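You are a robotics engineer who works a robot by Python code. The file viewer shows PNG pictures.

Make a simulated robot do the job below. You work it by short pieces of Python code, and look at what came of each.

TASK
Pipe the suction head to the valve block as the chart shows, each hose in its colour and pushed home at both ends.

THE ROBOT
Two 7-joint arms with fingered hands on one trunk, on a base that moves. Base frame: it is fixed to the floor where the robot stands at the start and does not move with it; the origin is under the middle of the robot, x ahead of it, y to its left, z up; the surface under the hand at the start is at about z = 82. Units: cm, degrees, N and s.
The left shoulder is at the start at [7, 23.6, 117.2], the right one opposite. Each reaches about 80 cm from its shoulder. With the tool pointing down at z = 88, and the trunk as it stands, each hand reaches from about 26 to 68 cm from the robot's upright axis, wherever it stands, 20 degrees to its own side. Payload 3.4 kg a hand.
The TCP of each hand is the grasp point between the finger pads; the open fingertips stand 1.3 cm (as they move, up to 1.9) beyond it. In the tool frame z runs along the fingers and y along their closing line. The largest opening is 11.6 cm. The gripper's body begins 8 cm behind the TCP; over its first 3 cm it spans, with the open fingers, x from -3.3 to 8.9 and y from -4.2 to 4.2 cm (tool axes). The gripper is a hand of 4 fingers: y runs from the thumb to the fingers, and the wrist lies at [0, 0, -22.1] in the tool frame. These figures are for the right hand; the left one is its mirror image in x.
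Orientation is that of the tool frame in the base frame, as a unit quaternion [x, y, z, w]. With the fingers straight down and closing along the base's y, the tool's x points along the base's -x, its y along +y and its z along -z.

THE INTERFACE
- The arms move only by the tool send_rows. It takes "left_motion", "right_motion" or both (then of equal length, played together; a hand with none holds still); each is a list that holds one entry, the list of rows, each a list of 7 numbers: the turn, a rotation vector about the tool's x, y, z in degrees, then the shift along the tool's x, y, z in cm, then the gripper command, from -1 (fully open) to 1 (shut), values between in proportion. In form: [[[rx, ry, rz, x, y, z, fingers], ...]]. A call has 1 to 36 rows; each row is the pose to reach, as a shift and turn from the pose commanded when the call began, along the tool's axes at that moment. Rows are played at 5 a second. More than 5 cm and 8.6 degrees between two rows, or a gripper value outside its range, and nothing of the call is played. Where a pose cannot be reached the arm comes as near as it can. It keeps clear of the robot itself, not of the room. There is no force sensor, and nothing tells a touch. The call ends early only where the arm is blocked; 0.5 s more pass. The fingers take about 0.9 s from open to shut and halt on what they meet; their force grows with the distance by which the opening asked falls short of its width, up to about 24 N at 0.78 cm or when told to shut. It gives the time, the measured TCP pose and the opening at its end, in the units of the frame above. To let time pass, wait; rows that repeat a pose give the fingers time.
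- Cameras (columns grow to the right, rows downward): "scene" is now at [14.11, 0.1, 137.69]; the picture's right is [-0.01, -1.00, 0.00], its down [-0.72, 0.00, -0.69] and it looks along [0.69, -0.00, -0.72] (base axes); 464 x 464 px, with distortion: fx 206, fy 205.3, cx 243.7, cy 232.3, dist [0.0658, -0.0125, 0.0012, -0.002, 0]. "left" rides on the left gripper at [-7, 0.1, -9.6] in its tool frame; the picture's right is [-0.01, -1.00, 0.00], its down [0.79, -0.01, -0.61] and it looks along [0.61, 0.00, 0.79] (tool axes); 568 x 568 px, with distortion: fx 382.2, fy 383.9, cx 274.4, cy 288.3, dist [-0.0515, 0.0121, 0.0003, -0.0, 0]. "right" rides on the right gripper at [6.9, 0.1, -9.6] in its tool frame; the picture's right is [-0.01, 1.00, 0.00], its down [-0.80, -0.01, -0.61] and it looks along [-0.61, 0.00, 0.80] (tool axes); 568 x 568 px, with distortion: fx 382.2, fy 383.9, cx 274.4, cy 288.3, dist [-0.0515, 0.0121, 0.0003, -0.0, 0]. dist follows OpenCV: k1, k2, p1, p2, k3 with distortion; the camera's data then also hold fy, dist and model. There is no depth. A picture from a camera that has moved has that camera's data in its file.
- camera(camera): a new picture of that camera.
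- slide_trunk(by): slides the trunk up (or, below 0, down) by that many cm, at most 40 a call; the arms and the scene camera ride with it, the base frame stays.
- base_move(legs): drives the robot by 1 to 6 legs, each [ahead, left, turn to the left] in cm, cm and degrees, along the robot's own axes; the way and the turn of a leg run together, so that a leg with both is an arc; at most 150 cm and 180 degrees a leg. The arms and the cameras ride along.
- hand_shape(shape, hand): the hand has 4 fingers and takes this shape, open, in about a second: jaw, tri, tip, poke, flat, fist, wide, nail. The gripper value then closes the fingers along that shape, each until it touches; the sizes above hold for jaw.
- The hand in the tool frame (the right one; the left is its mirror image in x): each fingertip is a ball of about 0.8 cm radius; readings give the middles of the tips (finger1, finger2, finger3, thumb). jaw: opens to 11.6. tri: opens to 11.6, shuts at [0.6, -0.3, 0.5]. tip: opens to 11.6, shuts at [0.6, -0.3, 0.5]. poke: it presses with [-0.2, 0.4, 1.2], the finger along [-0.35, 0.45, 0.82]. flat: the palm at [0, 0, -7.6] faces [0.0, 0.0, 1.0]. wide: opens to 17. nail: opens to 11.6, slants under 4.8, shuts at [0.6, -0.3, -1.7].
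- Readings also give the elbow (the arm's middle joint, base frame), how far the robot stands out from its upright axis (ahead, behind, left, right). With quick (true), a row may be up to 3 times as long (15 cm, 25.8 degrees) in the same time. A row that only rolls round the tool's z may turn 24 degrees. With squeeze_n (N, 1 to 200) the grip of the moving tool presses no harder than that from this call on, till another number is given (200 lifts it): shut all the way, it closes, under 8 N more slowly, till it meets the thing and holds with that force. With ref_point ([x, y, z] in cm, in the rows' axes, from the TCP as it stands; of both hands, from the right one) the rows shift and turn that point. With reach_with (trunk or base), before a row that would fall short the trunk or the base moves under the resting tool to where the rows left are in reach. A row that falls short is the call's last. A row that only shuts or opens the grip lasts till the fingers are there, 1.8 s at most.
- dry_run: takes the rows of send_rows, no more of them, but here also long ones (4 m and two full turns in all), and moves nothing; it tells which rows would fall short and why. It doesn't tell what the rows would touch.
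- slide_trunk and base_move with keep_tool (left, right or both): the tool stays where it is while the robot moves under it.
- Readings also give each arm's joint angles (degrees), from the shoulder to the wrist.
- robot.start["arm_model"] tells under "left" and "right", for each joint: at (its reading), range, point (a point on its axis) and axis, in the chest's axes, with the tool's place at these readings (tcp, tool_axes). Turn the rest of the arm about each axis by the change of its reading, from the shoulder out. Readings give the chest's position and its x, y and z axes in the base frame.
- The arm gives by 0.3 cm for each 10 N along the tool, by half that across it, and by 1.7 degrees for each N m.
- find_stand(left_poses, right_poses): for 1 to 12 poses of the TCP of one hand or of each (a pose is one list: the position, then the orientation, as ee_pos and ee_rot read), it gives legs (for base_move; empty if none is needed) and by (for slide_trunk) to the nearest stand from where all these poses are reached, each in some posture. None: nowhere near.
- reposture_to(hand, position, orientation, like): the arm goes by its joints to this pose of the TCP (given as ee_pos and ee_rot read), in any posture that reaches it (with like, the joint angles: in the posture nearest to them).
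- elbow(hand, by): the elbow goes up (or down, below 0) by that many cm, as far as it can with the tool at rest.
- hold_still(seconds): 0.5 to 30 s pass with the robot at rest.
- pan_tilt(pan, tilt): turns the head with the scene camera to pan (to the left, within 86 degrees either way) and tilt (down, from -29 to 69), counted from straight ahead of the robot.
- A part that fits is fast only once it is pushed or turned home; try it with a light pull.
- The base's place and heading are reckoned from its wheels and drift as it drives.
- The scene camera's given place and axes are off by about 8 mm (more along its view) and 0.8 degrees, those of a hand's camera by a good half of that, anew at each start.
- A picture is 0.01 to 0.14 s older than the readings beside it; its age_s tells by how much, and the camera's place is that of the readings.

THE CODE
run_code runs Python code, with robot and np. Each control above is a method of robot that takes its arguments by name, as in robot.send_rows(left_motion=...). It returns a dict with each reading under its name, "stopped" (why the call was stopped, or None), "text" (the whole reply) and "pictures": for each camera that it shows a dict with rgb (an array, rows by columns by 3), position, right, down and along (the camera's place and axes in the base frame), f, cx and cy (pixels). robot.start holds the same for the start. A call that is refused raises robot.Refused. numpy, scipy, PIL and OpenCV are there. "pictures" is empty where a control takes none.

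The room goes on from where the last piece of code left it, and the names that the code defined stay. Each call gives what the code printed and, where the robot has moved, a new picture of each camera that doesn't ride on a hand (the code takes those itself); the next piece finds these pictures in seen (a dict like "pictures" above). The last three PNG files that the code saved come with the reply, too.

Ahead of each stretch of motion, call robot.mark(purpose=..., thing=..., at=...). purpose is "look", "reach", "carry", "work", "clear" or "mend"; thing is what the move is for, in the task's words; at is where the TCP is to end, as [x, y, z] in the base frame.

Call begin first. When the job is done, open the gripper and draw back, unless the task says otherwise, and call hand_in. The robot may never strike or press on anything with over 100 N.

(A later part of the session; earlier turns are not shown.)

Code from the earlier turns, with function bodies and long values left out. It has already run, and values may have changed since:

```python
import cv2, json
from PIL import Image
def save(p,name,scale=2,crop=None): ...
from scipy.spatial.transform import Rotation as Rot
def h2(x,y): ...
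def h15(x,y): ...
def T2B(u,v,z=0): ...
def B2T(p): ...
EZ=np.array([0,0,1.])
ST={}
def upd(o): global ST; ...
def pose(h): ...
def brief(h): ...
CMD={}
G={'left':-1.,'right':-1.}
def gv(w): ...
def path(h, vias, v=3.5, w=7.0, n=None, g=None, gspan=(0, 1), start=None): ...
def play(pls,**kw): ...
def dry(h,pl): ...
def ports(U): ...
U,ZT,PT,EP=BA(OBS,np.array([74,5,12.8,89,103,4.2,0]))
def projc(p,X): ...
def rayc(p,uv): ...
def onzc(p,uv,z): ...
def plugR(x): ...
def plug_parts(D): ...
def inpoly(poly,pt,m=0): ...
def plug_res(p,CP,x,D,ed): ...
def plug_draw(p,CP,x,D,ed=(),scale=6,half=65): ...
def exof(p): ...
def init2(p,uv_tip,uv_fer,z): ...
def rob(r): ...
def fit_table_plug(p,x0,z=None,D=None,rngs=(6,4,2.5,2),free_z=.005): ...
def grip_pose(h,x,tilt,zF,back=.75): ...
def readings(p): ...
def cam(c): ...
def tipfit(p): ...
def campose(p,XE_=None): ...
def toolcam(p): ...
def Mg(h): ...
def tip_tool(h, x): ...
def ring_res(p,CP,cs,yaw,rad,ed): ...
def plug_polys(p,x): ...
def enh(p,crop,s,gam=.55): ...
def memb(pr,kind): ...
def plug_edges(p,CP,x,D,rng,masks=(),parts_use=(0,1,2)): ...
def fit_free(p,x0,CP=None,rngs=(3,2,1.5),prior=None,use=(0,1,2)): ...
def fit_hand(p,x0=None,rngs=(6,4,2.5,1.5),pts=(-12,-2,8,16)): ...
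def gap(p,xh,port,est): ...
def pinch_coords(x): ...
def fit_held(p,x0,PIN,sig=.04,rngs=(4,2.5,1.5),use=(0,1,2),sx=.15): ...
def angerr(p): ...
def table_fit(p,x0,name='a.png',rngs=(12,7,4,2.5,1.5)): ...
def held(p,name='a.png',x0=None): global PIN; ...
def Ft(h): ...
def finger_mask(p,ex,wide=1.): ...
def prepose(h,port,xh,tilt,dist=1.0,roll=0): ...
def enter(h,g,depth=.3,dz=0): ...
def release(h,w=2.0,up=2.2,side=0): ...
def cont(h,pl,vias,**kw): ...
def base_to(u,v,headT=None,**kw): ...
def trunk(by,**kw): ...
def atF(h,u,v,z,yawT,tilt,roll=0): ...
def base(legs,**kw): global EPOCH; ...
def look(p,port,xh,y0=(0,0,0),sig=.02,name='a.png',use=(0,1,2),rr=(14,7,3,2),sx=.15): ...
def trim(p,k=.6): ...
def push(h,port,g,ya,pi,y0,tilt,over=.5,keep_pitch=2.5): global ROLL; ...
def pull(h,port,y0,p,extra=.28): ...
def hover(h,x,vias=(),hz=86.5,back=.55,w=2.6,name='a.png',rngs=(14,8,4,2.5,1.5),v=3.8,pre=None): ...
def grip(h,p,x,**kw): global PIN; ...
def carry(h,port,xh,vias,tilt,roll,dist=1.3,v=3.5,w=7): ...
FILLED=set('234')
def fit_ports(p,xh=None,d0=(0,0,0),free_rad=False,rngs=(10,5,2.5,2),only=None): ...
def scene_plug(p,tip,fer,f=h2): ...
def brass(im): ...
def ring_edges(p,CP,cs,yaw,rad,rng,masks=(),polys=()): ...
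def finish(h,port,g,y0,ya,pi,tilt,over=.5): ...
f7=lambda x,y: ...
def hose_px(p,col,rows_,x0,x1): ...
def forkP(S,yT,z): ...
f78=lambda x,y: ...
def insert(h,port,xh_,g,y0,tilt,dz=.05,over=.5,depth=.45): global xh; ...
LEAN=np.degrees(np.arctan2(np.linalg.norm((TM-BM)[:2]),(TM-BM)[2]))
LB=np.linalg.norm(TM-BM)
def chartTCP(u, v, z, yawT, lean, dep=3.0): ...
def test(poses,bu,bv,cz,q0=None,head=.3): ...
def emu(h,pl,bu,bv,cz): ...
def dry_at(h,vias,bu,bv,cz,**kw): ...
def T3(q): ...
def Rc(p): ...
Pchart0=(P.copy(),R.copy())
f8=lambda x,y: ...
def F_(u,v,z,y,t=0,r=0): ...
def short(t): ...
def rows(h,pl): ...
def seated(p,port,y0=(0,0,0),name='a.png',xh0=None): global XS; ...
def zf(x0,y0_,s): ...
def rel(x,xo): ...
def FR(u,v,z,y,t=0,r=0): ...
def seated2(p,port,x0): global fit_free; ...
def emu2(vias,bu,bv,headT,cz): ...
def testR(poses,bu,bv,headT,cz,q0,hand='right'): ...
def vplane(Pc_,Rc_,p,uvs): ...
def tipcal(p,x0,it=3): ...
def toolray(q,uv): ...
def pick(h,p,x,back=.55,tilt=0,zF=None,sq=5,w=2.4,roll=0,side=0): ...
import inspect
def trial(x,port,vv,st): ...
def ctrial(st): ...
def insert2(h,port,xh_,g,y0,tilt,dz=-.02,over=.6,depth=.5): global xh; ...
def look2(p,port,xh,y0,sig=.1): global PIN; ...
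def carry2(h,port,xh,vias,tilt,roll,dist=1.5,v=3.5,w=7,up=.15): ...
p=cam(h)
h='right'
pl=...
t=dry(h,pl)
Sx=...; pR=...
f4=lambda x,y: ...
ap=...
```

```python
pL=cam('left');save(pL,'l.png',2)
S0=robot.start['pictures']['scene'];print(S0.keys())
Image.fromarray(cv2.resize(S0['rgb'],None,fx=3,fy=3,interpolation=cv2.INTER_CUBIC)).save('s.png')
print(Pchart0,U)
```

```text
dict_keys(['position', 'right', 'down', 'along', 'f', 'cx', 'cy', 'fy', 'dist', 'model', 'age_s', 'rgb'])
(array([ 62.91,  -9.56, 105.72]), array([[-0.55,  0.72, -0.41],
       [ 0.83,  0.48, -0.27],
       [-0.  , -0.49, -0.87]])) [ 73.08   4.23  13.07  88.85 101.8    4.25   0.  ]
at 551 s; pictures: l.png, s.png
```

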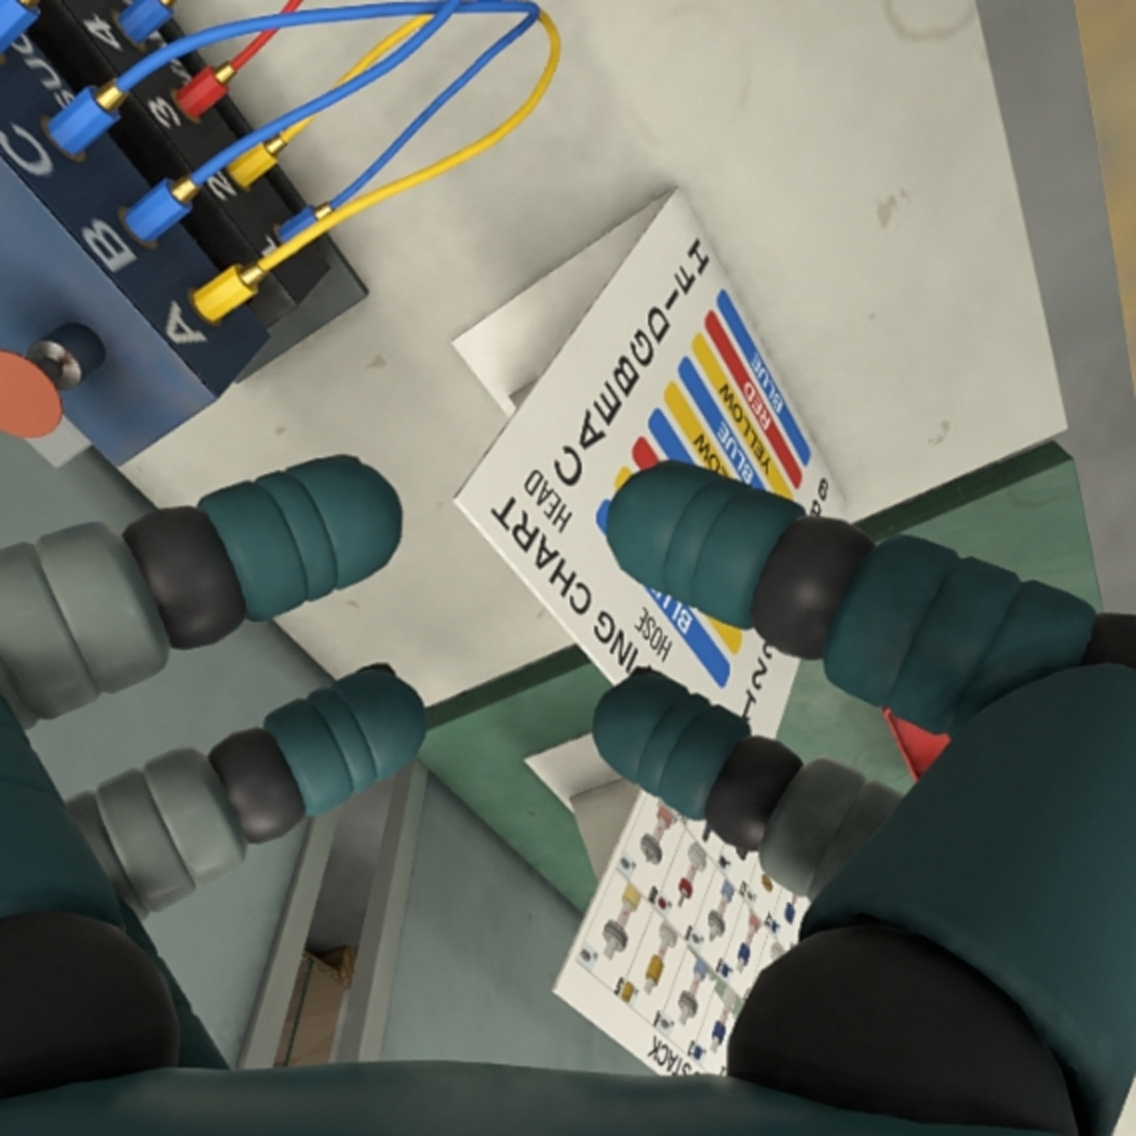

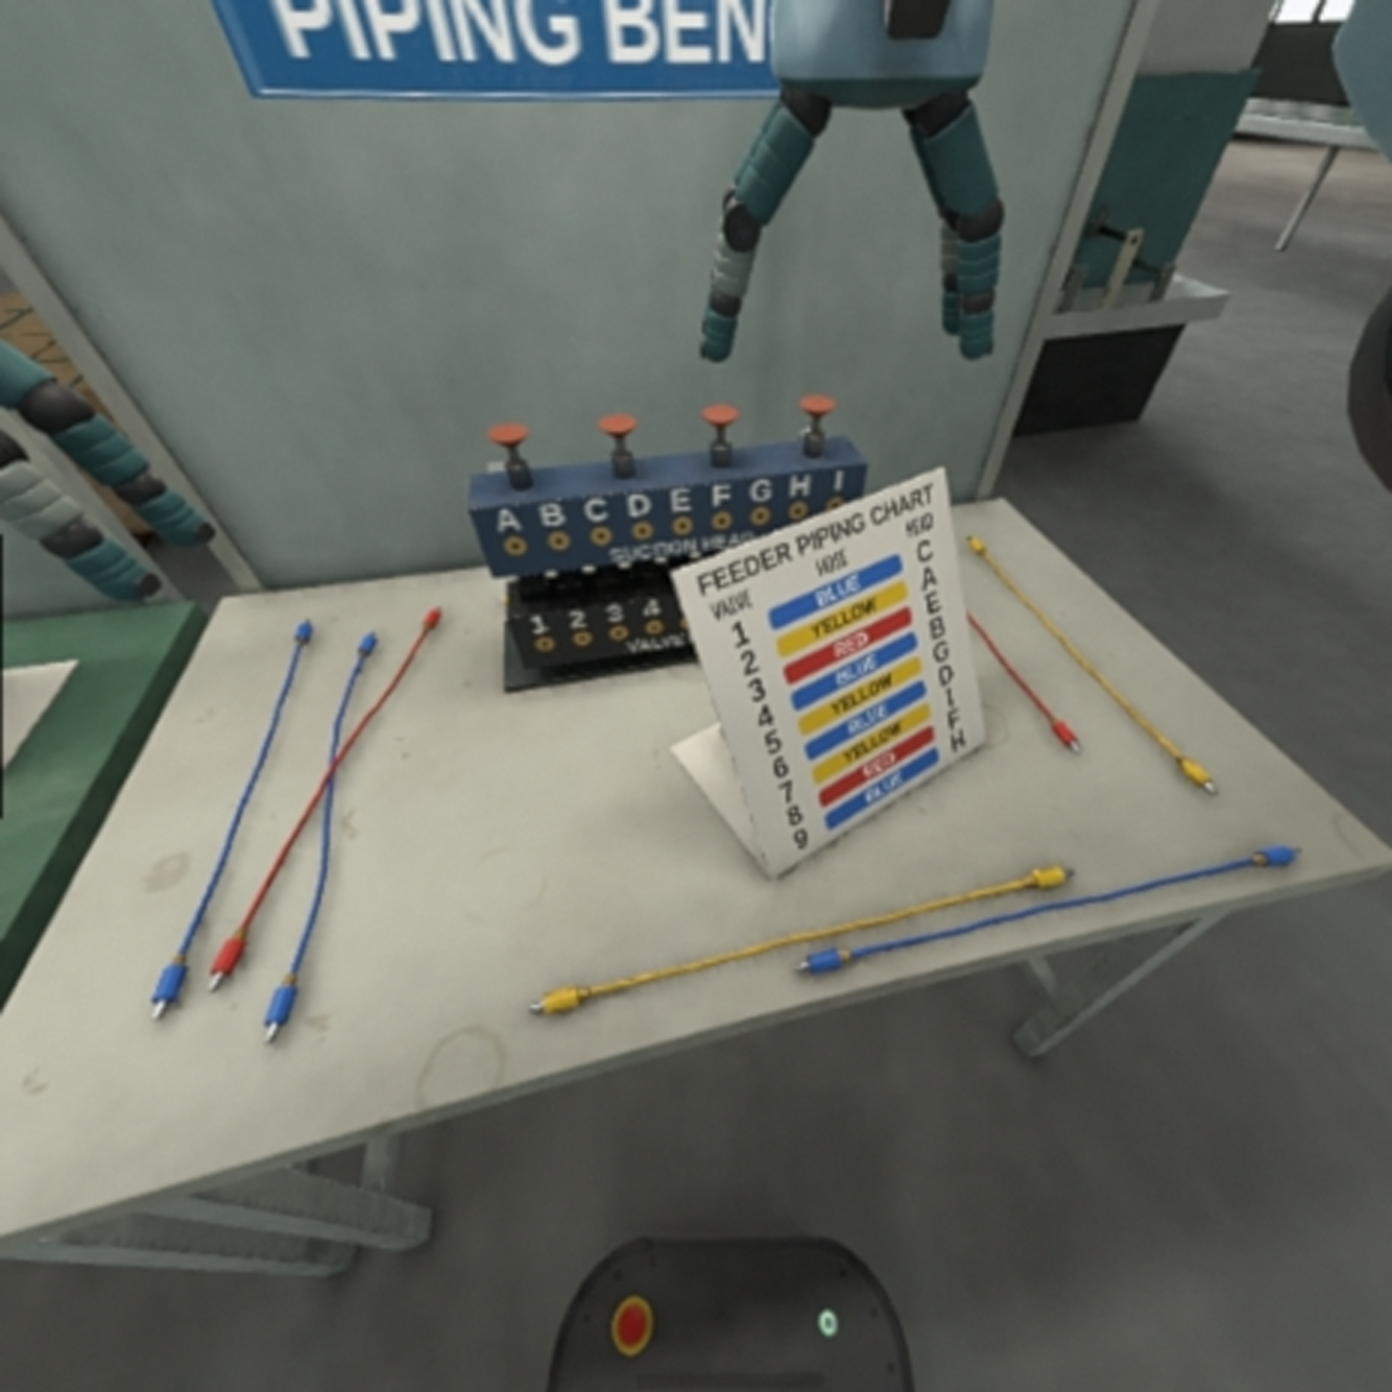

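```python
S0=dict(S0);S0['cam']='scene'
f3=lambda x,y:((x+.5)/3-.5,(y+.5)/3-.5)
PT=ports(U)
obs={'A':(515,545),'E':(682,526),'G':(760,516),'H':(798,511),'1':(545,644),'4':(654,626)}
for k,px in obs.items(): print(k,B2T(onzc(S0,f3(*px),PT[k][2]))-B2T(PT[k]),(projc(S0,PT[k])[0]+.5)*3-.5)
for nm,px,z in (('botL',(773,879),82.1),('botR',(986,745),82.1),('rearL',(670,748),82.25),('topL',(671,570),108.5),('topR',(942,466),108.5)): print('start',nm,B2T(onzc(S0,f3(*px),z)))
for nm,px,z in (('frontR',(677,187),82.1),('rearR',(453,343),82.25),('gusRear',(510,397),82.25),('gusBase',(530,385),82.25),('topR',(455,497),108.5)): print('now',nm,B2T(onzc(pL,h2(*px),z)))
for k,px in {'A':(208,305),'B':(140,228),'3':(190,105)}.items(): print(k,B2T(onzc(pL,h2(*px),PT[k][2]))-B2T(PT[k]))
Image.fromarray(np.hstack([enh(pL,(215,160,295,240),9,1),enh(pL,(250,360,350,460),7.2,1)[:720,:720]])).save('a.png')
```

```text
A [0.76 0.52 0.  ] [520.44 548.51]
E [0.6  0.55 0.  ] [688.23 528.34]
G [0.64 0.51 0.  ] [766.21 518.46]
H [0.66 0.47 0.  ] [804.04 513.54]
1 [0.43 0.44 0.  ] [549.04 645.79]
4 [0.77 0.48 0.  ] [659.  629.4]
start botL [ 41.28 -13.7   82.1 ]
start botR [ 51.49 -41.59  82.1 ]
start rearL [59.22 -6.82 82.25]
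start topL [ 55.41  -8.22 108.5 ]
start topR [ 66.18 -36.5  108.5 ]
now frontR [49.72 15.89 82.1 ]
now rearR [68.71 17.04 82.25]
now gusRear [67.36 22.86 82.25]
now gusBase [65.5  22.81 82.25]
now topR [ 64.65  16.42 108.5 ]
A [-0.47  0.06  0.  ]
B [-0.34  0.17  0.  ]
3 [-0.62  0.34  0.  ]
at 551 s; pictures: a.png
```

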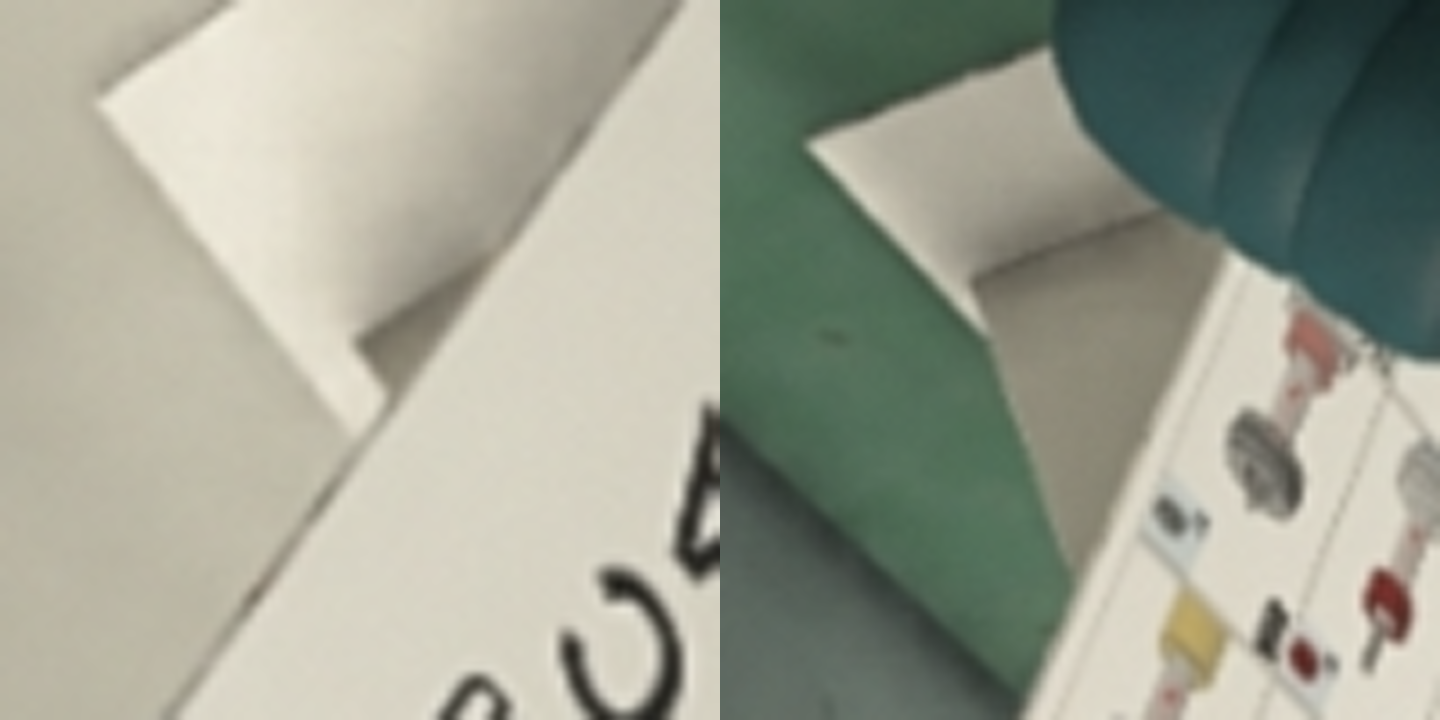

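```python
o,d=rayc(pL,(215+(388+.5)/9-.5,160+(398+.5)/9-.5));oT=B2T(o);dT=B2T(o+d)-oT
print('gusset hyp',oT+dT*(22.85-oT[1])/dT[1])
o,d=rayc(pL,(215+(355+.5)/9-.5,160+(345+.5)/9-.5));oT=B2T(o);dT=B2T(o+d)-oT
print('gusset rear',oT+dT*(22.85-oT[1])/dT[1])
im=cv2.resize(pR['rgb'],None,fx=4,fy=4,interpolation=cv2.INTER_CUBIC);im2=cv2.resize(pL['rgb'],None,fx=4,fy=4,interpolation=cv2.INTER_CUBIC)
cols={'H9':(0,255,255),'I7':(255,255,255),'F8':(255,0,255),'G5':(0,255,0),'A2':(255,255,255),'C1':(0,255,255)}
for k,px in dict(H9=(935,420),I7=(900,451),F8=(873,477),G5=(815,504),A2=(560,655),C1=(588,640)).items():
    for z in (82,84,86,88,90):
        X=onzc(Sx,f4(*px),z)-T2B(.6,.4,0)
        pp,ii=(pL,im2) if k in('A2','C1') else (pR,im)
        uv=((projc(pp,X)[0]+.5)*4).astype(int);cv2.circle(ii,tuple(int(a) for a in uv),3,cols[k],-1);cv2.putText(ii,str(z),(int(uv[0])+4,int(uv[1])),0,.45,cols[k],1)
Image.fromarray(np.hstack([im[850:1550,1350:2050][::1],im2[0:700,700:1400]])).save('a.png')
```

```text
gusset hyp [66.67 22.85 85.03]
gusset rear [67.51 22.85 81.96]
at 551 s; pictures: a.png
```

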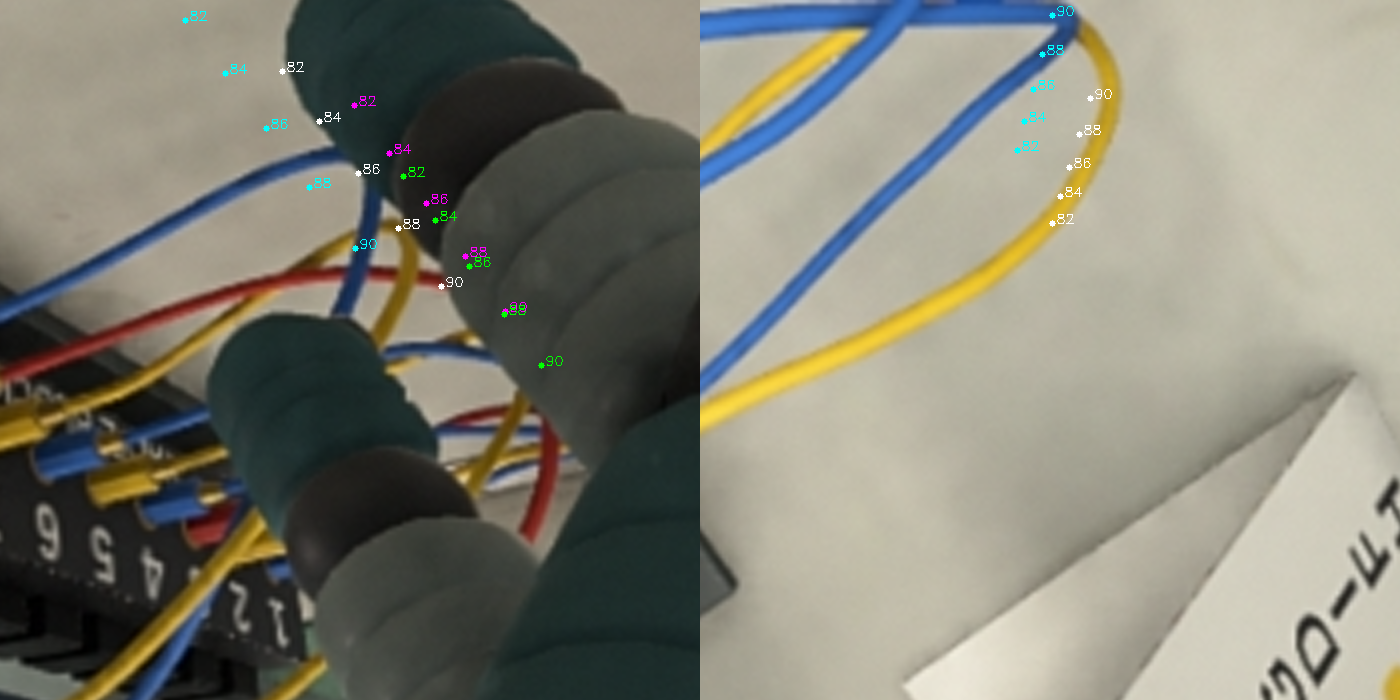

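```python
h='left'
CP_=(48.9,30.6,82.25,3.2)
Pp,Rp=chartTCP(*CP_,LEAN,-3.5)
robot.mark(purpose='reach',thing='chart, to put it back',at=chartTCP(*CP_,LEAN,3.2)[0].tolist())
g0=G['left'];G['left']=-1.
pl=path(h,[(Pp-Rp[:,2]*6+T2B(-1,-3,0),Rp),(Pp,Rp)],v=4,w=7,g=gv(5));t=dry(h,pl);print(short(t),len(pl))
G['left']=g0
if t.startswith('every'):
    upd(robot.hand_shape(shape='jaw',hand='left'));G['left']=-1.
    play({h:pl});brief(h)
    pL=cam('left');save(pL,'l.png',1.5)
```

```text
ok 12
left T [ 66.05  31.55 111.38] q [  85.   48. -101.   44.   99. -107.    1.] w 4.99 elbowT [ 47.  29. 137.] chest [19.02, -7.11, 139.18] base [18.46, -7.5, 8.8] t 555.4
at 555 s; pictures: scene, l.png
```

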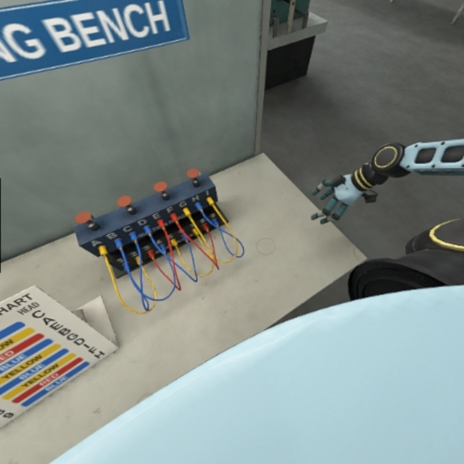

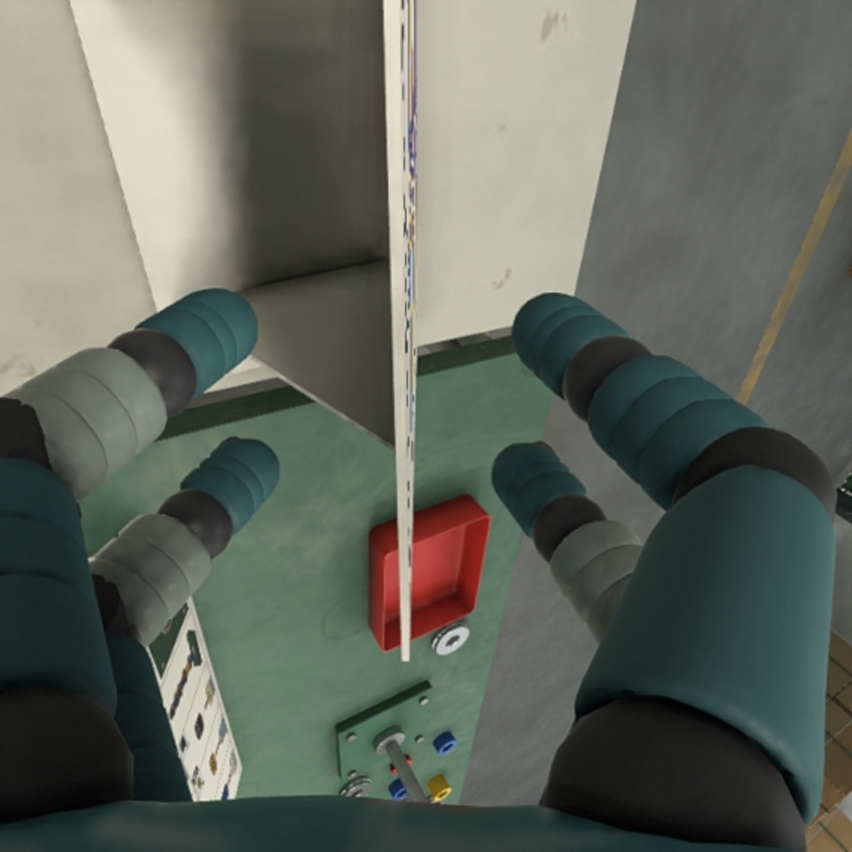

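```python
P,R=pL['tool'] if 'tool' in pL else pose('left')
campose(pL);P,R=pL['tool']
for px in [(391,5),(398,310),(405,659)]:
    o,d=rayc(pL,h15(*px));ot=R.T@(o-P);dt=R.T@d;X=ot+dt*(3.5-ot[2])/dt[2];print(px,X,B2T(P+R@X))
for px in [(417,5),(418,340),(70,0),(157,305)]: print(px,B2T(onzc(pL,h15(*px),82.1)))
print(ST['left_fingertips'],B2T(P-CMD[h][0]))
```

```text
(391, 5) [-7.02 -0.04  3.5 ] [ 64.49  24.4  108.41]
(398, 310) [-0.83 -0.19  3.5 ] [ 64.12  30.58 108.45]
(405, 659) [14.86 -0.51  3.5 ] [ 63.24  46.25 108.52]
(417, 5) [48.87 23.8  82.1 ]
(418, 340) [47.35 47.31 82.1 ]
(70, 0) [68.37 24.36 82.1 ]
(157, 305) [67.37 40.51 82.1 ]
[[-1.89, 3.22, 0.49], [1.88, 3.34, 0.42], [1.88, -3.24, 0.41], [-1.88, -3.28, 0.54]] [ 0.46 -0.03 -0.15]
at 555 s; pictures: none, as the robot has not moved
```

```python
Rg=R@Rot.from_rotvec([0,0,-1.2],degrees=True).as_matrix()
Pg=P+R@np.array([0,-.2,6.7])+.7*(CMD[h][0]-P)
print(B2T(Pg),B2T(Pchart0[0]),B2T(Rg[:,0]),B2T(Pchart0[1][:,0]),B2T(Rg[:,2]))
pl=path(h,[(Pg,Rg)],v=2.2,g=gv(3.2),gspan=(.3,1))
play({h:pl+[(Pg,Rg,1.)]},squeeze_n=24);brief(h);print(ST['left_fingertips'])
pL=cam('left');save(pL,'l.png',1.5);print(B2T(readings(pL)[0]-CMD[h][0]))
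```

```text
[ 62.18  31.36 105.77] [ 59.12 -23.54 105.72] [-0.06  1.    0.  ] [-0.35  0.94 -0.  ] [-0.49 -0.02 -0.87]
left T [ 62.64  31.49 105.58] q [  80.   54. -103.   55.  101.  -98.    6.] w 0.15 elbowT [ 45.  31. 135.] chest [19.08, -7.03, 139.28] base [18.46, -7.5, 8.8] t 558.9
[[-1.89, 0.59, 0.43], [1.92, 0.42, 0.42], [1.94, -0.79, 0.51], [-1.9, -0.84, 0.32]]
[ 0.45  0.05 -0.2 ]
at 559 s; pictures: scene, l.png
```

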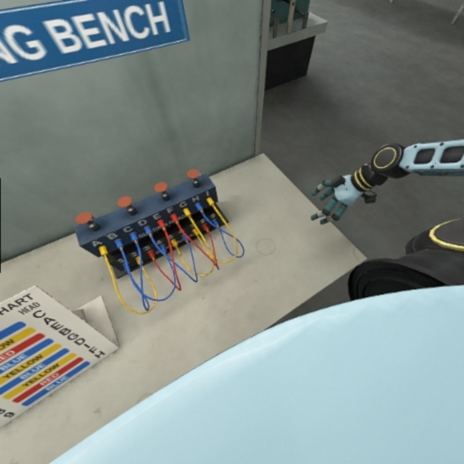

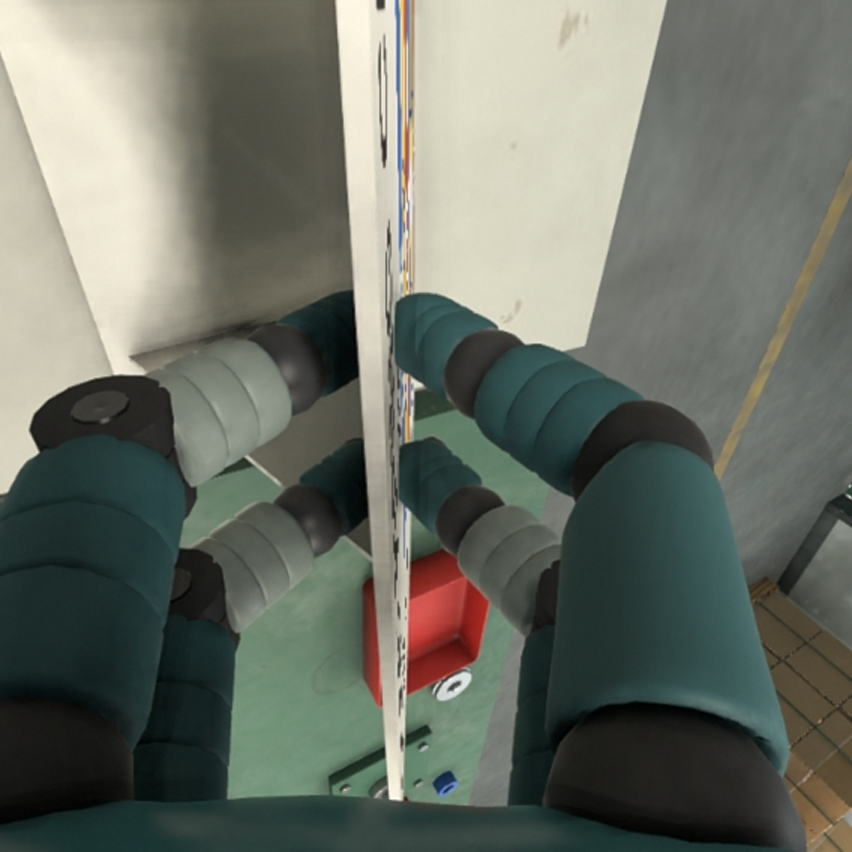

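```python
def CT(u,v,z,yaw,dep=3.2): return chartTCP(u,v,z,yaw,LEAN,dep)
TGT=(44.0,-29.6,82.25,20.3)
robot.mark(purpose='carry',thing='chart back to its place',at=CT(*TGT)[0].tolist())
P,R=CMD[h]
pl=path(h,[(P+EZ*1.5,R),CT(44,30,84.5,3),CT(36.5,25,84.5,2),CT(33.8,14,84.5,1)],v=3.2,w=5)
t=dry(h,pl);print(short(t),len(pl))
if t.startswith('every'):
    play({h:pl});brief(h)
    pL=cam('left');save(pL,'l.png',1.5);print(B2T(readings(pL)[0]-CMD[h][0]))
    Sx=cam('scene');Image.fromarray(enh(Sx,(0,150,310,460),3,.9)).save('s.png')
```

```text
ok 11
left T [ 47.38  14.56 107.84] q [  82.   71. -104.  117.  101.  -91.   50.] w 0.22 elbowT [ 38.  36. 137.] chest [18.92, -7.19, 139.23] base [18.46, -7.5, 8.8] t 561.8
[ 0.16  0.32 -0.1 ]
at 562 s; pictures: scene, l.png, s.png
```

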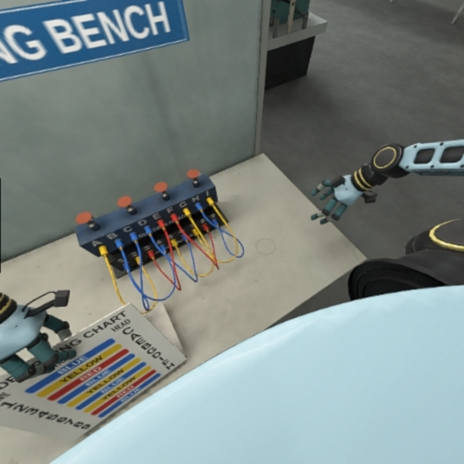

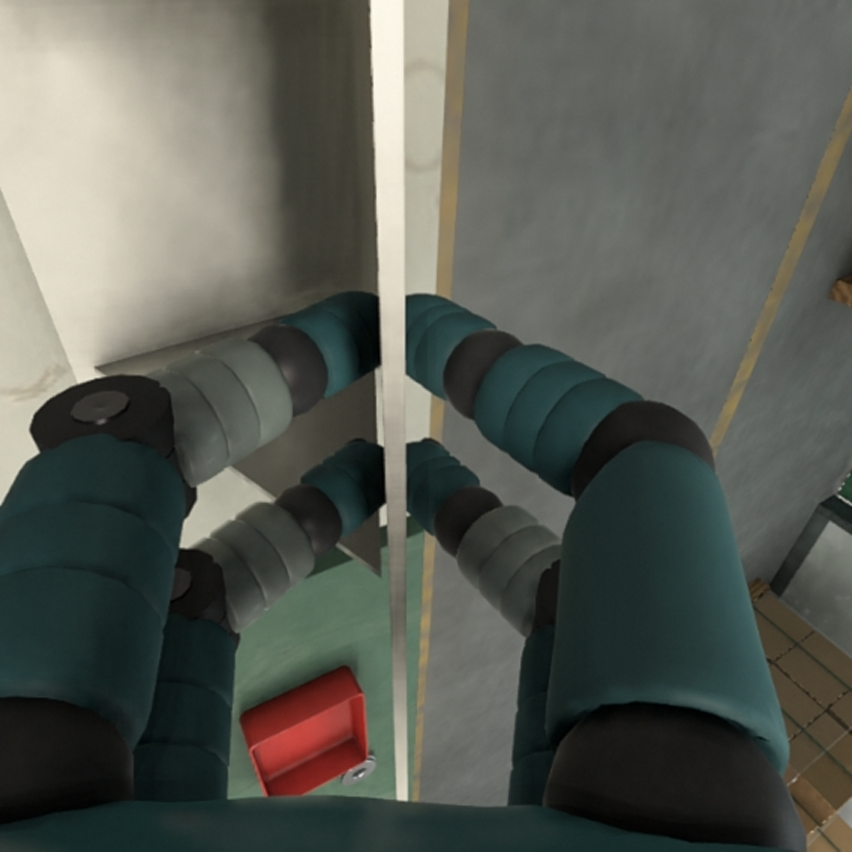

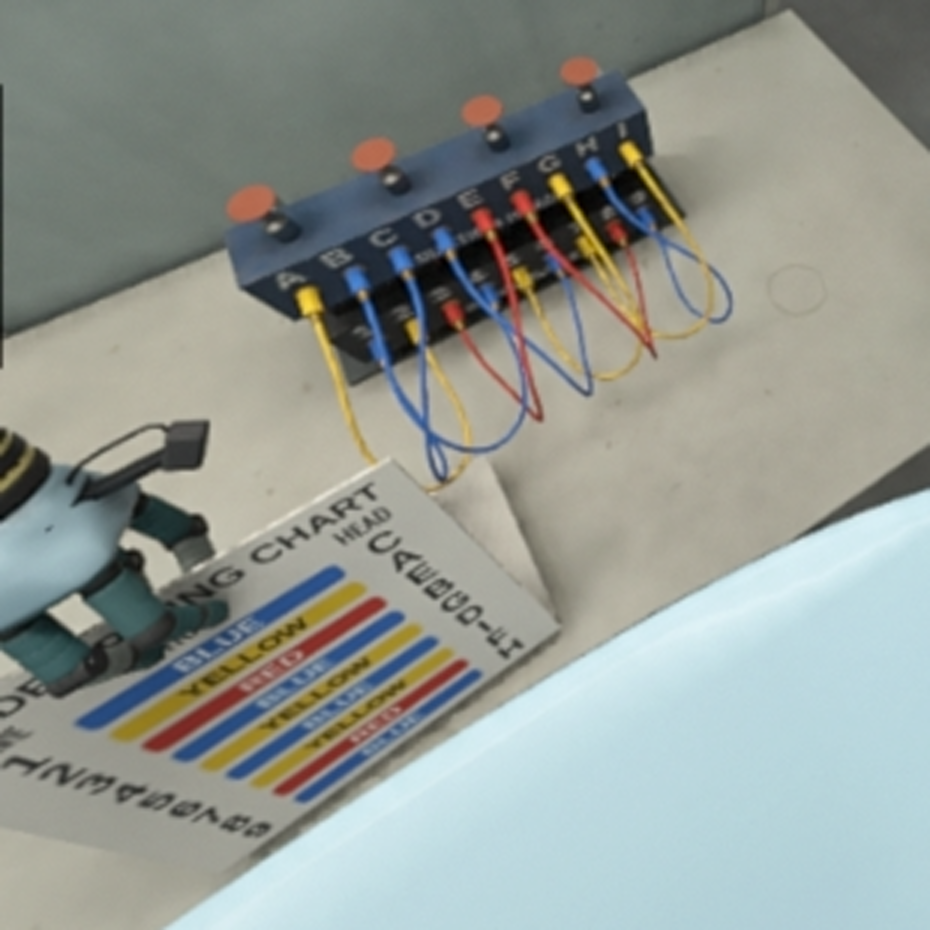

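```python
campose(pL);P,R=pL['tool']
# chart points in the tool frame as gripped on the table (x: to the chart's left)
Pq,Rq=chartTCP(0,0,82.25,0,LEAN,3.2)
def cpt(dep,left,z): return Rq.T@(T2B(dep+.7,left,z)-Pq)
pts=dict(frontR=cpt(0,-14.85,82.0),rearR=cpt(19.4,-14.85,82.25),frontL=cpt(0,14.85,82.0),rearL=cpt(19.4,14.85,82.25),gusL=cpt(18.3,8.9,82.25),gusR=cpt(18.3,-8.9,82.25),gusR90=cpt(16.6,-8.9,88.5),topR=cpt(14.5,-14.85,108.5))
def world(k,a,P=P,R=R):
    c=np.array([0,0,.4]);return P+R@(c+Rot.from_rotvec([a,0,0],degrees=True).as_matrix()@(pts[k]-c))
f3s=lambda X:((projc(Sx,X+T2B(.6,.4,0))[0]-[0,150]+.5)*3-.5).round()
for a in (-9,-6,-3,0,3,6,9):
    print(a,'gusL px',((projc(pL,world('gusL',a))[0]+.5)*1.5-.5).round(),'scene',f3s(world('frontR',a)),f3s(world('rearR',a)),f3s(world('topR',a)),'T',B2T(world('frontR',a)).round(1),B2T(world('rearR',a)).round(1),B2T(world('gusR90',a)).round(1))
```

```text
-9 gusL px [ 30. 384.] scene [545. 603.] [467. 433.] [377. 460.] T [38.6 -0.4 82.5] [57.7 -0.3 85.9] [53.9  5.6 91.6]
-6 gusL px [ 54. 374.] scene [549. 615.] [473. 443.] [377. 458.] T [37.3 -0.4 83. ] [56.5 -0.4 85.3] [53.1  5.6 91.2]
-3 gusL px [ 77. 365.] scene [553. 628.] [478. 453.] [377. 456.] T [36.  -0.5 83.6] [55.4 -0.4 84.9] [52.2  5.6 90.9]
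0 gusL px [100. 357.] scene [556. 642.] [483. 464.] [377. 454.] T [34.8 -0.5 84.2] [54.2 -0.4 84.5] [51.3  5.6 90.7]
3 gusL px [123. 349.] scene [560. 655.] [489. 474.] [377. 453.] T [33.6 -0.5 84.9] [52.9 -0.4 84.1] [50.4  5.6 90.5]
6 gusL px [145. 343.] scene [563. 669.] [494. 484.] [378. 451.] T [32.4 -0.5 85.6] [51.7 -0.4 83.9] [49.5  5.6 90.3]
9 gusL px [167. 336.] scene [566. 682.] [498. 495.] [378. 450.] T [31.3 -0.5 86.4] [50.5 -0.4 83.7] [48.6  5.6 90.2]
at 562 s; pictures: none, as the robot has not moved
```

```python
def CT2(u,v,z,yaw,dl=3.,dep=3.2): return chartTCP(u,v,z,yaw,LEAN,dep)[0],chartTCP(u,v,z,yaw,LEAN+dl,dep)[1]
pl=path(h,[CT2(33,8,84.5,.5),CT2(32.8,-12,84.5,0),CT2(32.8,-26.5,84.4,4),CT2(34.3,-32.6,84.1,16),CT2(36.8,-32.2,83.8,20)],v=3.4,w=4.5)
t=dry(h,pl);print(short(t),len(pl))
# clearance of both gussets' rear edges (at loop height) along the way
for q in pl[::2]:
    a=B2T(world('gusR90',-2,q[0],q[1]));pts['gusL90']=cpt(16.6,8.9,88.5);b=B2T(world('gusL90',-2,q[0],q[1]));print(a.round(1),b.round(1),B2T(world('frontL',-2,q[0],q[1])).round(1))
```

```text
ok 18
[51.5  4.3 90.9] [51.2 22.1 90.9] [34.6 27.8 84. ]
[50.  -1.2 90.7] [49.9 16.6 90.7] [33.1 22.4 84.5]
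[49.7 -7.7 90.7] [49.6 10.1 90.7] [32.8 16.  84.5]
[ 49.7 -14.2  90.7] [49.7  3.6 90.7] [33.   9.5 84.5]
[ 49.8 -20.7  90.7] [49.8 -2.9 90.7] [33.1  3.1 84.5]
[ 49.8 -27.1  90.7] [49.5 -9.3 90.7] [32.7 -3.6 84.5]
[ 50.2 -33.4  90.6] [ 49.1 -15.6  90.6] [ 32.1 -10.6  84.4]
[ 51.8 -36.3  90.4] [ 48.3 -18.8  90.4] [ 30.8 -16.3  84.2]
[ 54.8 -35.5  90.1] [ 49.1 -18.6  90.1] [ 31.3 -18.4  83.9]
at 562 s; pictures: scene
```

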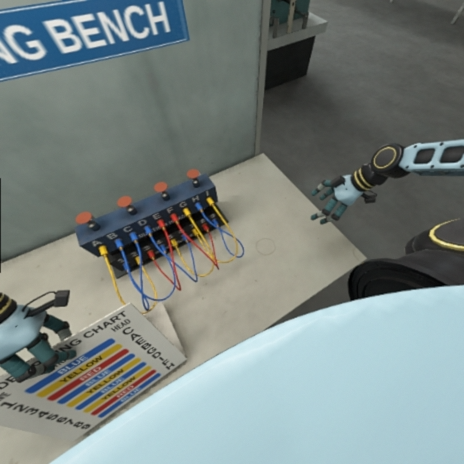

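```python
S1=Sx
pl=path(h,[CT2(33,8,84.5,.5),CT2(32.8,-12,84.5,0),CT2(32.8,-26.5,84.4,4),CT2(34.4,-33,84.1,17),CT2(37.2,-33.4,83.8,25.5)],v=3.4,w=4.5)
t=dry(h,pl);print(short(t),len(pl))
if t.startswith('every'):
    play({h:pl});brief(h)
    pL=cam('left');save(pL,'l.png',2);print(B2T(readings(pL)[0]-CMD[h][0]))
    pR2=cam('right');Image.fromarray(cv2.resize(pR2['rgb'][::-1,::-1],None,fx=2,fy=2,interpolation=cv2.INTER_CUBIC)).save('r.png')
    Sx=cam('scene');Image.fromarray(enh(Sx,(60,130,340,410),3.5,.9)).save('s.png')
```

```text
ok 19
left T [ 48.76 -27.43 107.43] q [ 74.  -1. -96.  73. 110. -74.  96.] w 0.26 elbowT [ 51.   7. 132.] chest [19.04, -7.27, 139.41] base [18.46, -7.5, 8.8] t 566.6
[-0.54  0.28  0.13]
at 567 s; pictures: scene, l.png, r.png, s.png
```

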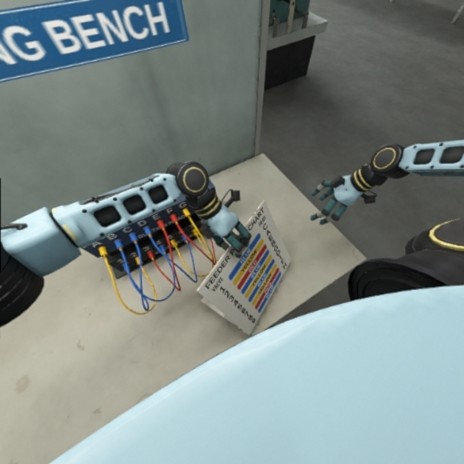

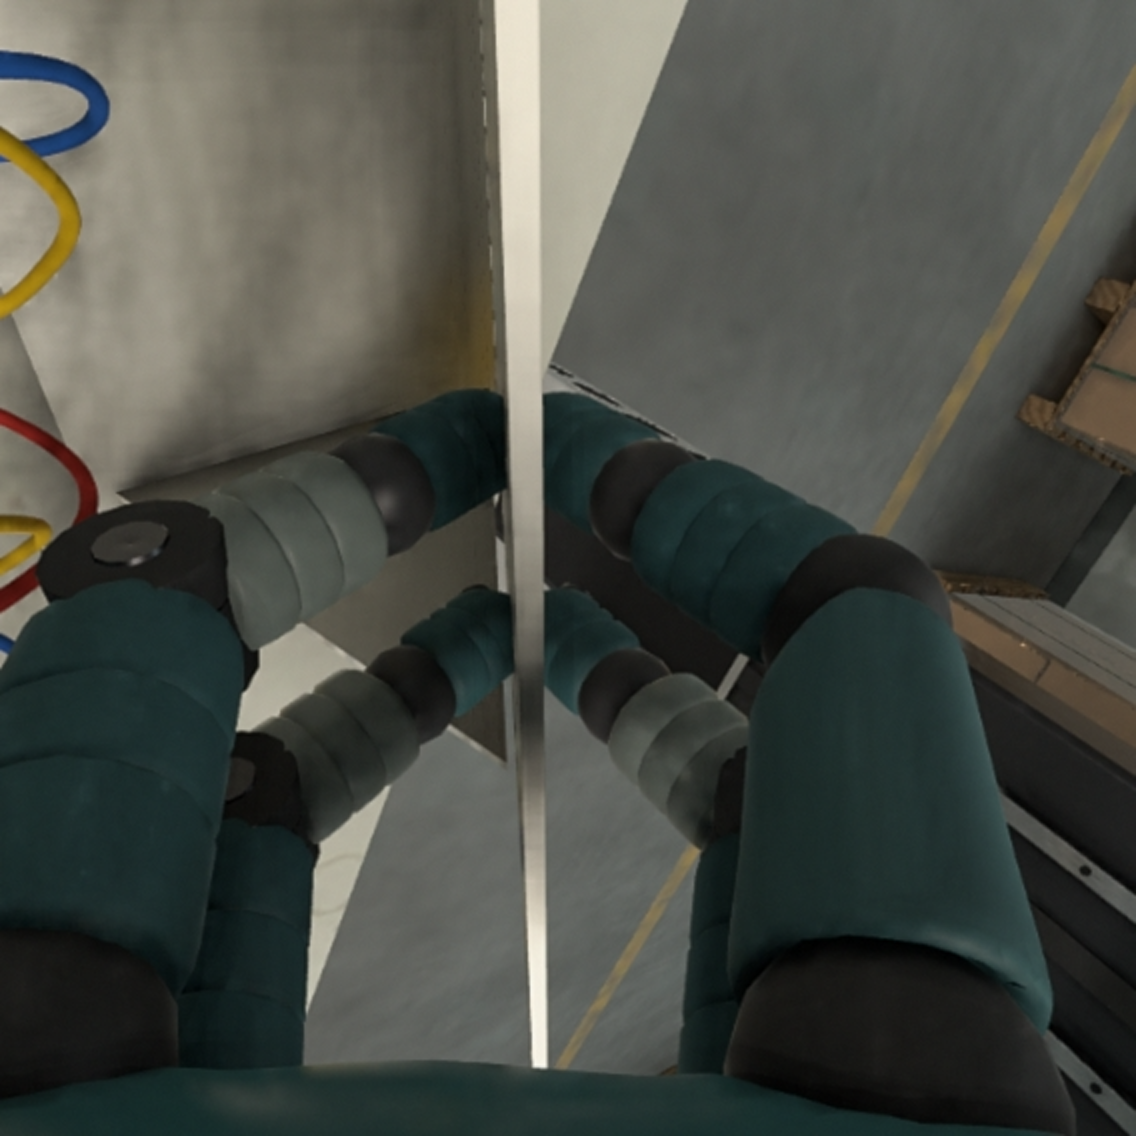

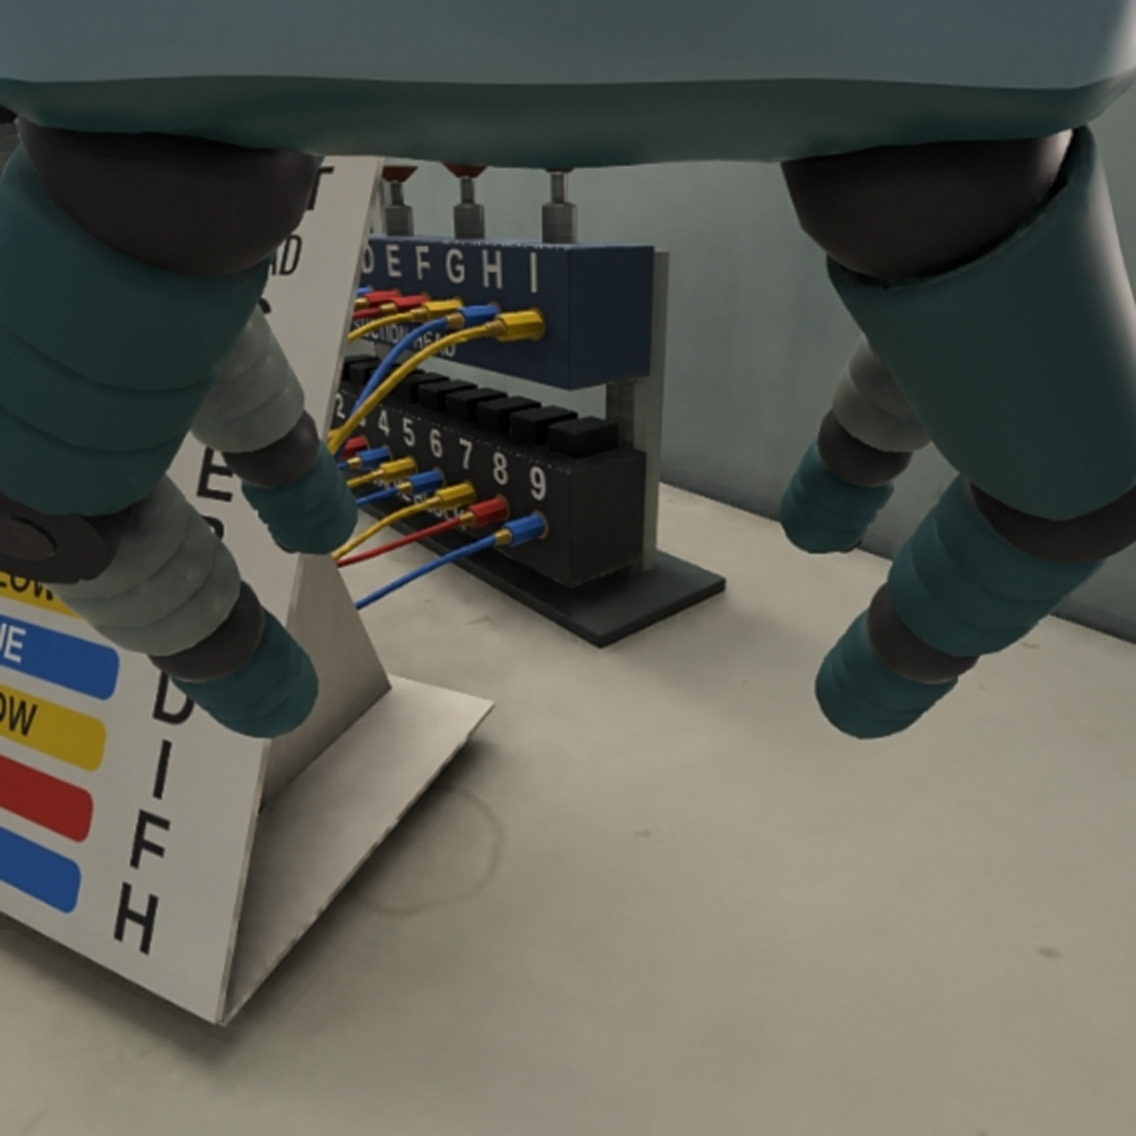

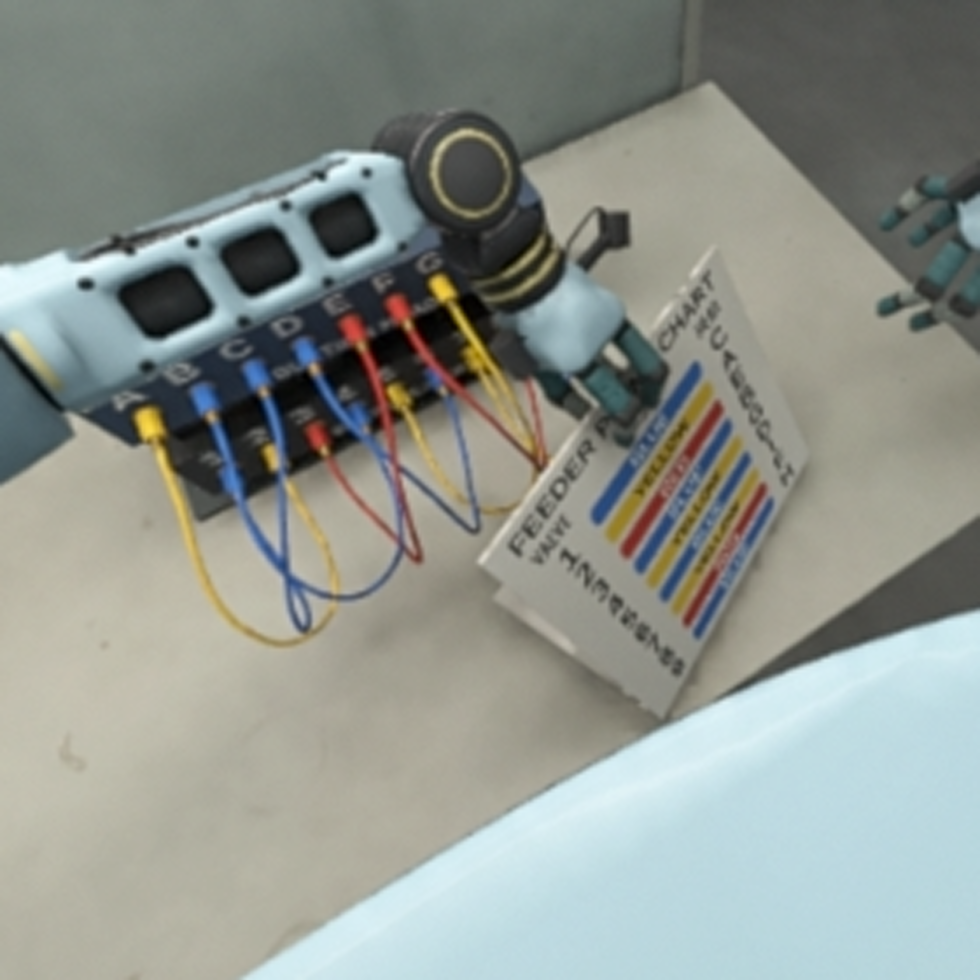

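```python
def tri(rs):
    A=np.zeros((3,3));b=np.zeros(3)
    for o,d in rs: M=np.eye(3)-np.outer(d,d);A+=M;b+=M@o
    X=np.linalg.solve(A,b);return X,[round(float(np.linalg.norm(np.cross(X-o,d))),2) for o,d in rs]
fl=lambda x,y:(567-h2(x,y)[0],567-h2(x,y)[1])
f35=lambda x,y:(60+(x+.5)/3.5-.5,130+(y+.5)/3.5-.5)
# offsets of both cameras at the ports
for k,px in {'I':(535,322),'9':(538,523)}.items():
    o,d=rayc(pR2,fl(*px));X=PT[k];print(k,'right cam miss',B2T(o+d*((X-o)@d))-B2T(X))
for k,px in {'A':(146,417),'E':(348,323),'G':(438,282)}.items(): print(k,'scene miss',B2T(onzc(Sx,f35(*px),PT[k][2]))-B2T(PT[k]))
def rs_(px): o,d=rayc(Sx,f35(*px));return o-T2B(.6,.4,0),d
X,e=tri([rayc(pR2,fl(222,1023)),rs_((808,452))]);print('frontR',B2T(X),e)
campose(pL);P,R=pL['tool']
for a in (-4,-2,0):
    print(a,{k:B2T(world(k,a,P,R)).round(1).tolist() for k in ('frontR','rearR','frontL','gusR90','gusL90')})
    print('   px',[((567-projc(pR2,world(k,a,P,R))[0]+.5)*2-.5).round().tolist() for k in ('frontR','rearR','gusR')],((projc(pL,world('gusL',a,P,R))[0]+.5)*2-.5).round())
for k,pl_,ps in (('H9',(100,105),(962,425)),('I7',(72,225),(925,443)),('F8',(88,490),(873,477)),('G5',(42,532),(830,498))):
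    o,d=rayc(S1,f4(*ps));X,e=tri([rayc(pL,h2(*pl_)),(o-T2B(.6,.4,0),d)]);print(k,B2T(X),e)
```

```text
I right cam miss [-0.37  0.33  0.21]
9 right cam miss [-0.45  0.42  0.13]
A scene miss [ 0.04 -0.11  0.  ]
E scene miss [0.19 0.02 0.  ]
G scene miss [ 0.12 -0.05  0.  ]
frontR [ 43.8  -46.98  84.52] [0.04, 0.04]
-4 {'frontR': [43.7, -46.2, 83.6], 'rearR': [61.3, -38.1, 84.1], 'frontL': [31.4, -19.2, 83.4], 'gusR90': [56.2, -33.9, 90.3], 'gusL90': [48.8, -17.7, 90.2]}
   px [[215.0, 1025.0], [497.0, 703.0], [393.0, 689.0]] [ 93. 491.]
-2 {'frontR': [43.0, -46.5, 84.1], 'rearR': [60.6, -38.5, 83.9], 'frontL': [30.6, -19.5, 83.9], 'gusR90': [55.7, -34.1, 90.2], 'gusL90': [48.3, -17.9, 90.0]}
   px [[193.0, 1038.0], [490.0, 715.0], [385.0, 700.0]] [114. 483.]
0 {'frontR': [42.2, -46.9, 84.5], 'rearR': [59.9, -38.8, 83.7], 'frontL': [29.9, -19.8, 84.3], 'gusR90': [55.2, -34.4, 90.0], 'gusL90': [47.8, -18.2, 89.9]}
   px [[169.0, 1051.0], [482.0, 727.0], [376.0, 711.0]] [134. 476.]
H9 [ 52.86 -30.69  89.31] [0.23, 0.23]
I7 [ 53.16 -27.25  88.95] [0.38, 0.38]
F8 [ 51.93 -21.17  92.54] [0.24, 0.24]
G5 [ 52.92 -17.82  89.73] [0.23, 0.23]
at 567 s; pictures: none, as the robot has not moved
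```

```python
Pc,Rc0=CMD[h]
Rf=chartTCP(0,0,82,26.5,LEAN+5.5,3.2)[1]
Pf=Pc+T2B(7.45,3.5,0);Pf[2]=105.45
Pm=Pc+T2B(4.6,2.15,0);Pm[2]=Pc[2]-.45
Pn=Pf+T2B(-.25,-.1,.75)
robot.mark(purpose='carry',thing='chart back to its place',at=Pf.tolist())
pl=path(h,[(Pm,Rf),(Pn,Rf),(Pf,Rf)],v=1.3,w=2.5)
t=dry(h,pl);print(short(t),len(pl))
if t.startswith('every'):
    play({h:pl});brief(h)
    pL=cam('left');save(pL,'l.png',2);print(B2T(readings(pL)[0]-CMD[h][0]))
    pR2=cam('right');Image.fromarray(cv2.resize(pR2['rgb'][::-1,::-1],None,fx=2,fy=2,interpolation=cv2.INTER_CUBIC)).save('r.png')
    Sx=cam('scene');Image.fromarray(enh(Sx,(60,130,340,410),3.5,.9)).save('s.png')
```

```text
ok 9
left T [ 56.21 -23.88 105.59] q [ 73.  -1. -94.  55. 113. -80.  80.] w 0.26 elbowT [ 51.   6. 131.] chest [19.07, -7.33, 139.29] base [18.46, -7.5, 8.8] t 568.9
[-0.49  0.17  0.11]
at 569 s; pictures: scene, l.png, r.png, s.png
```

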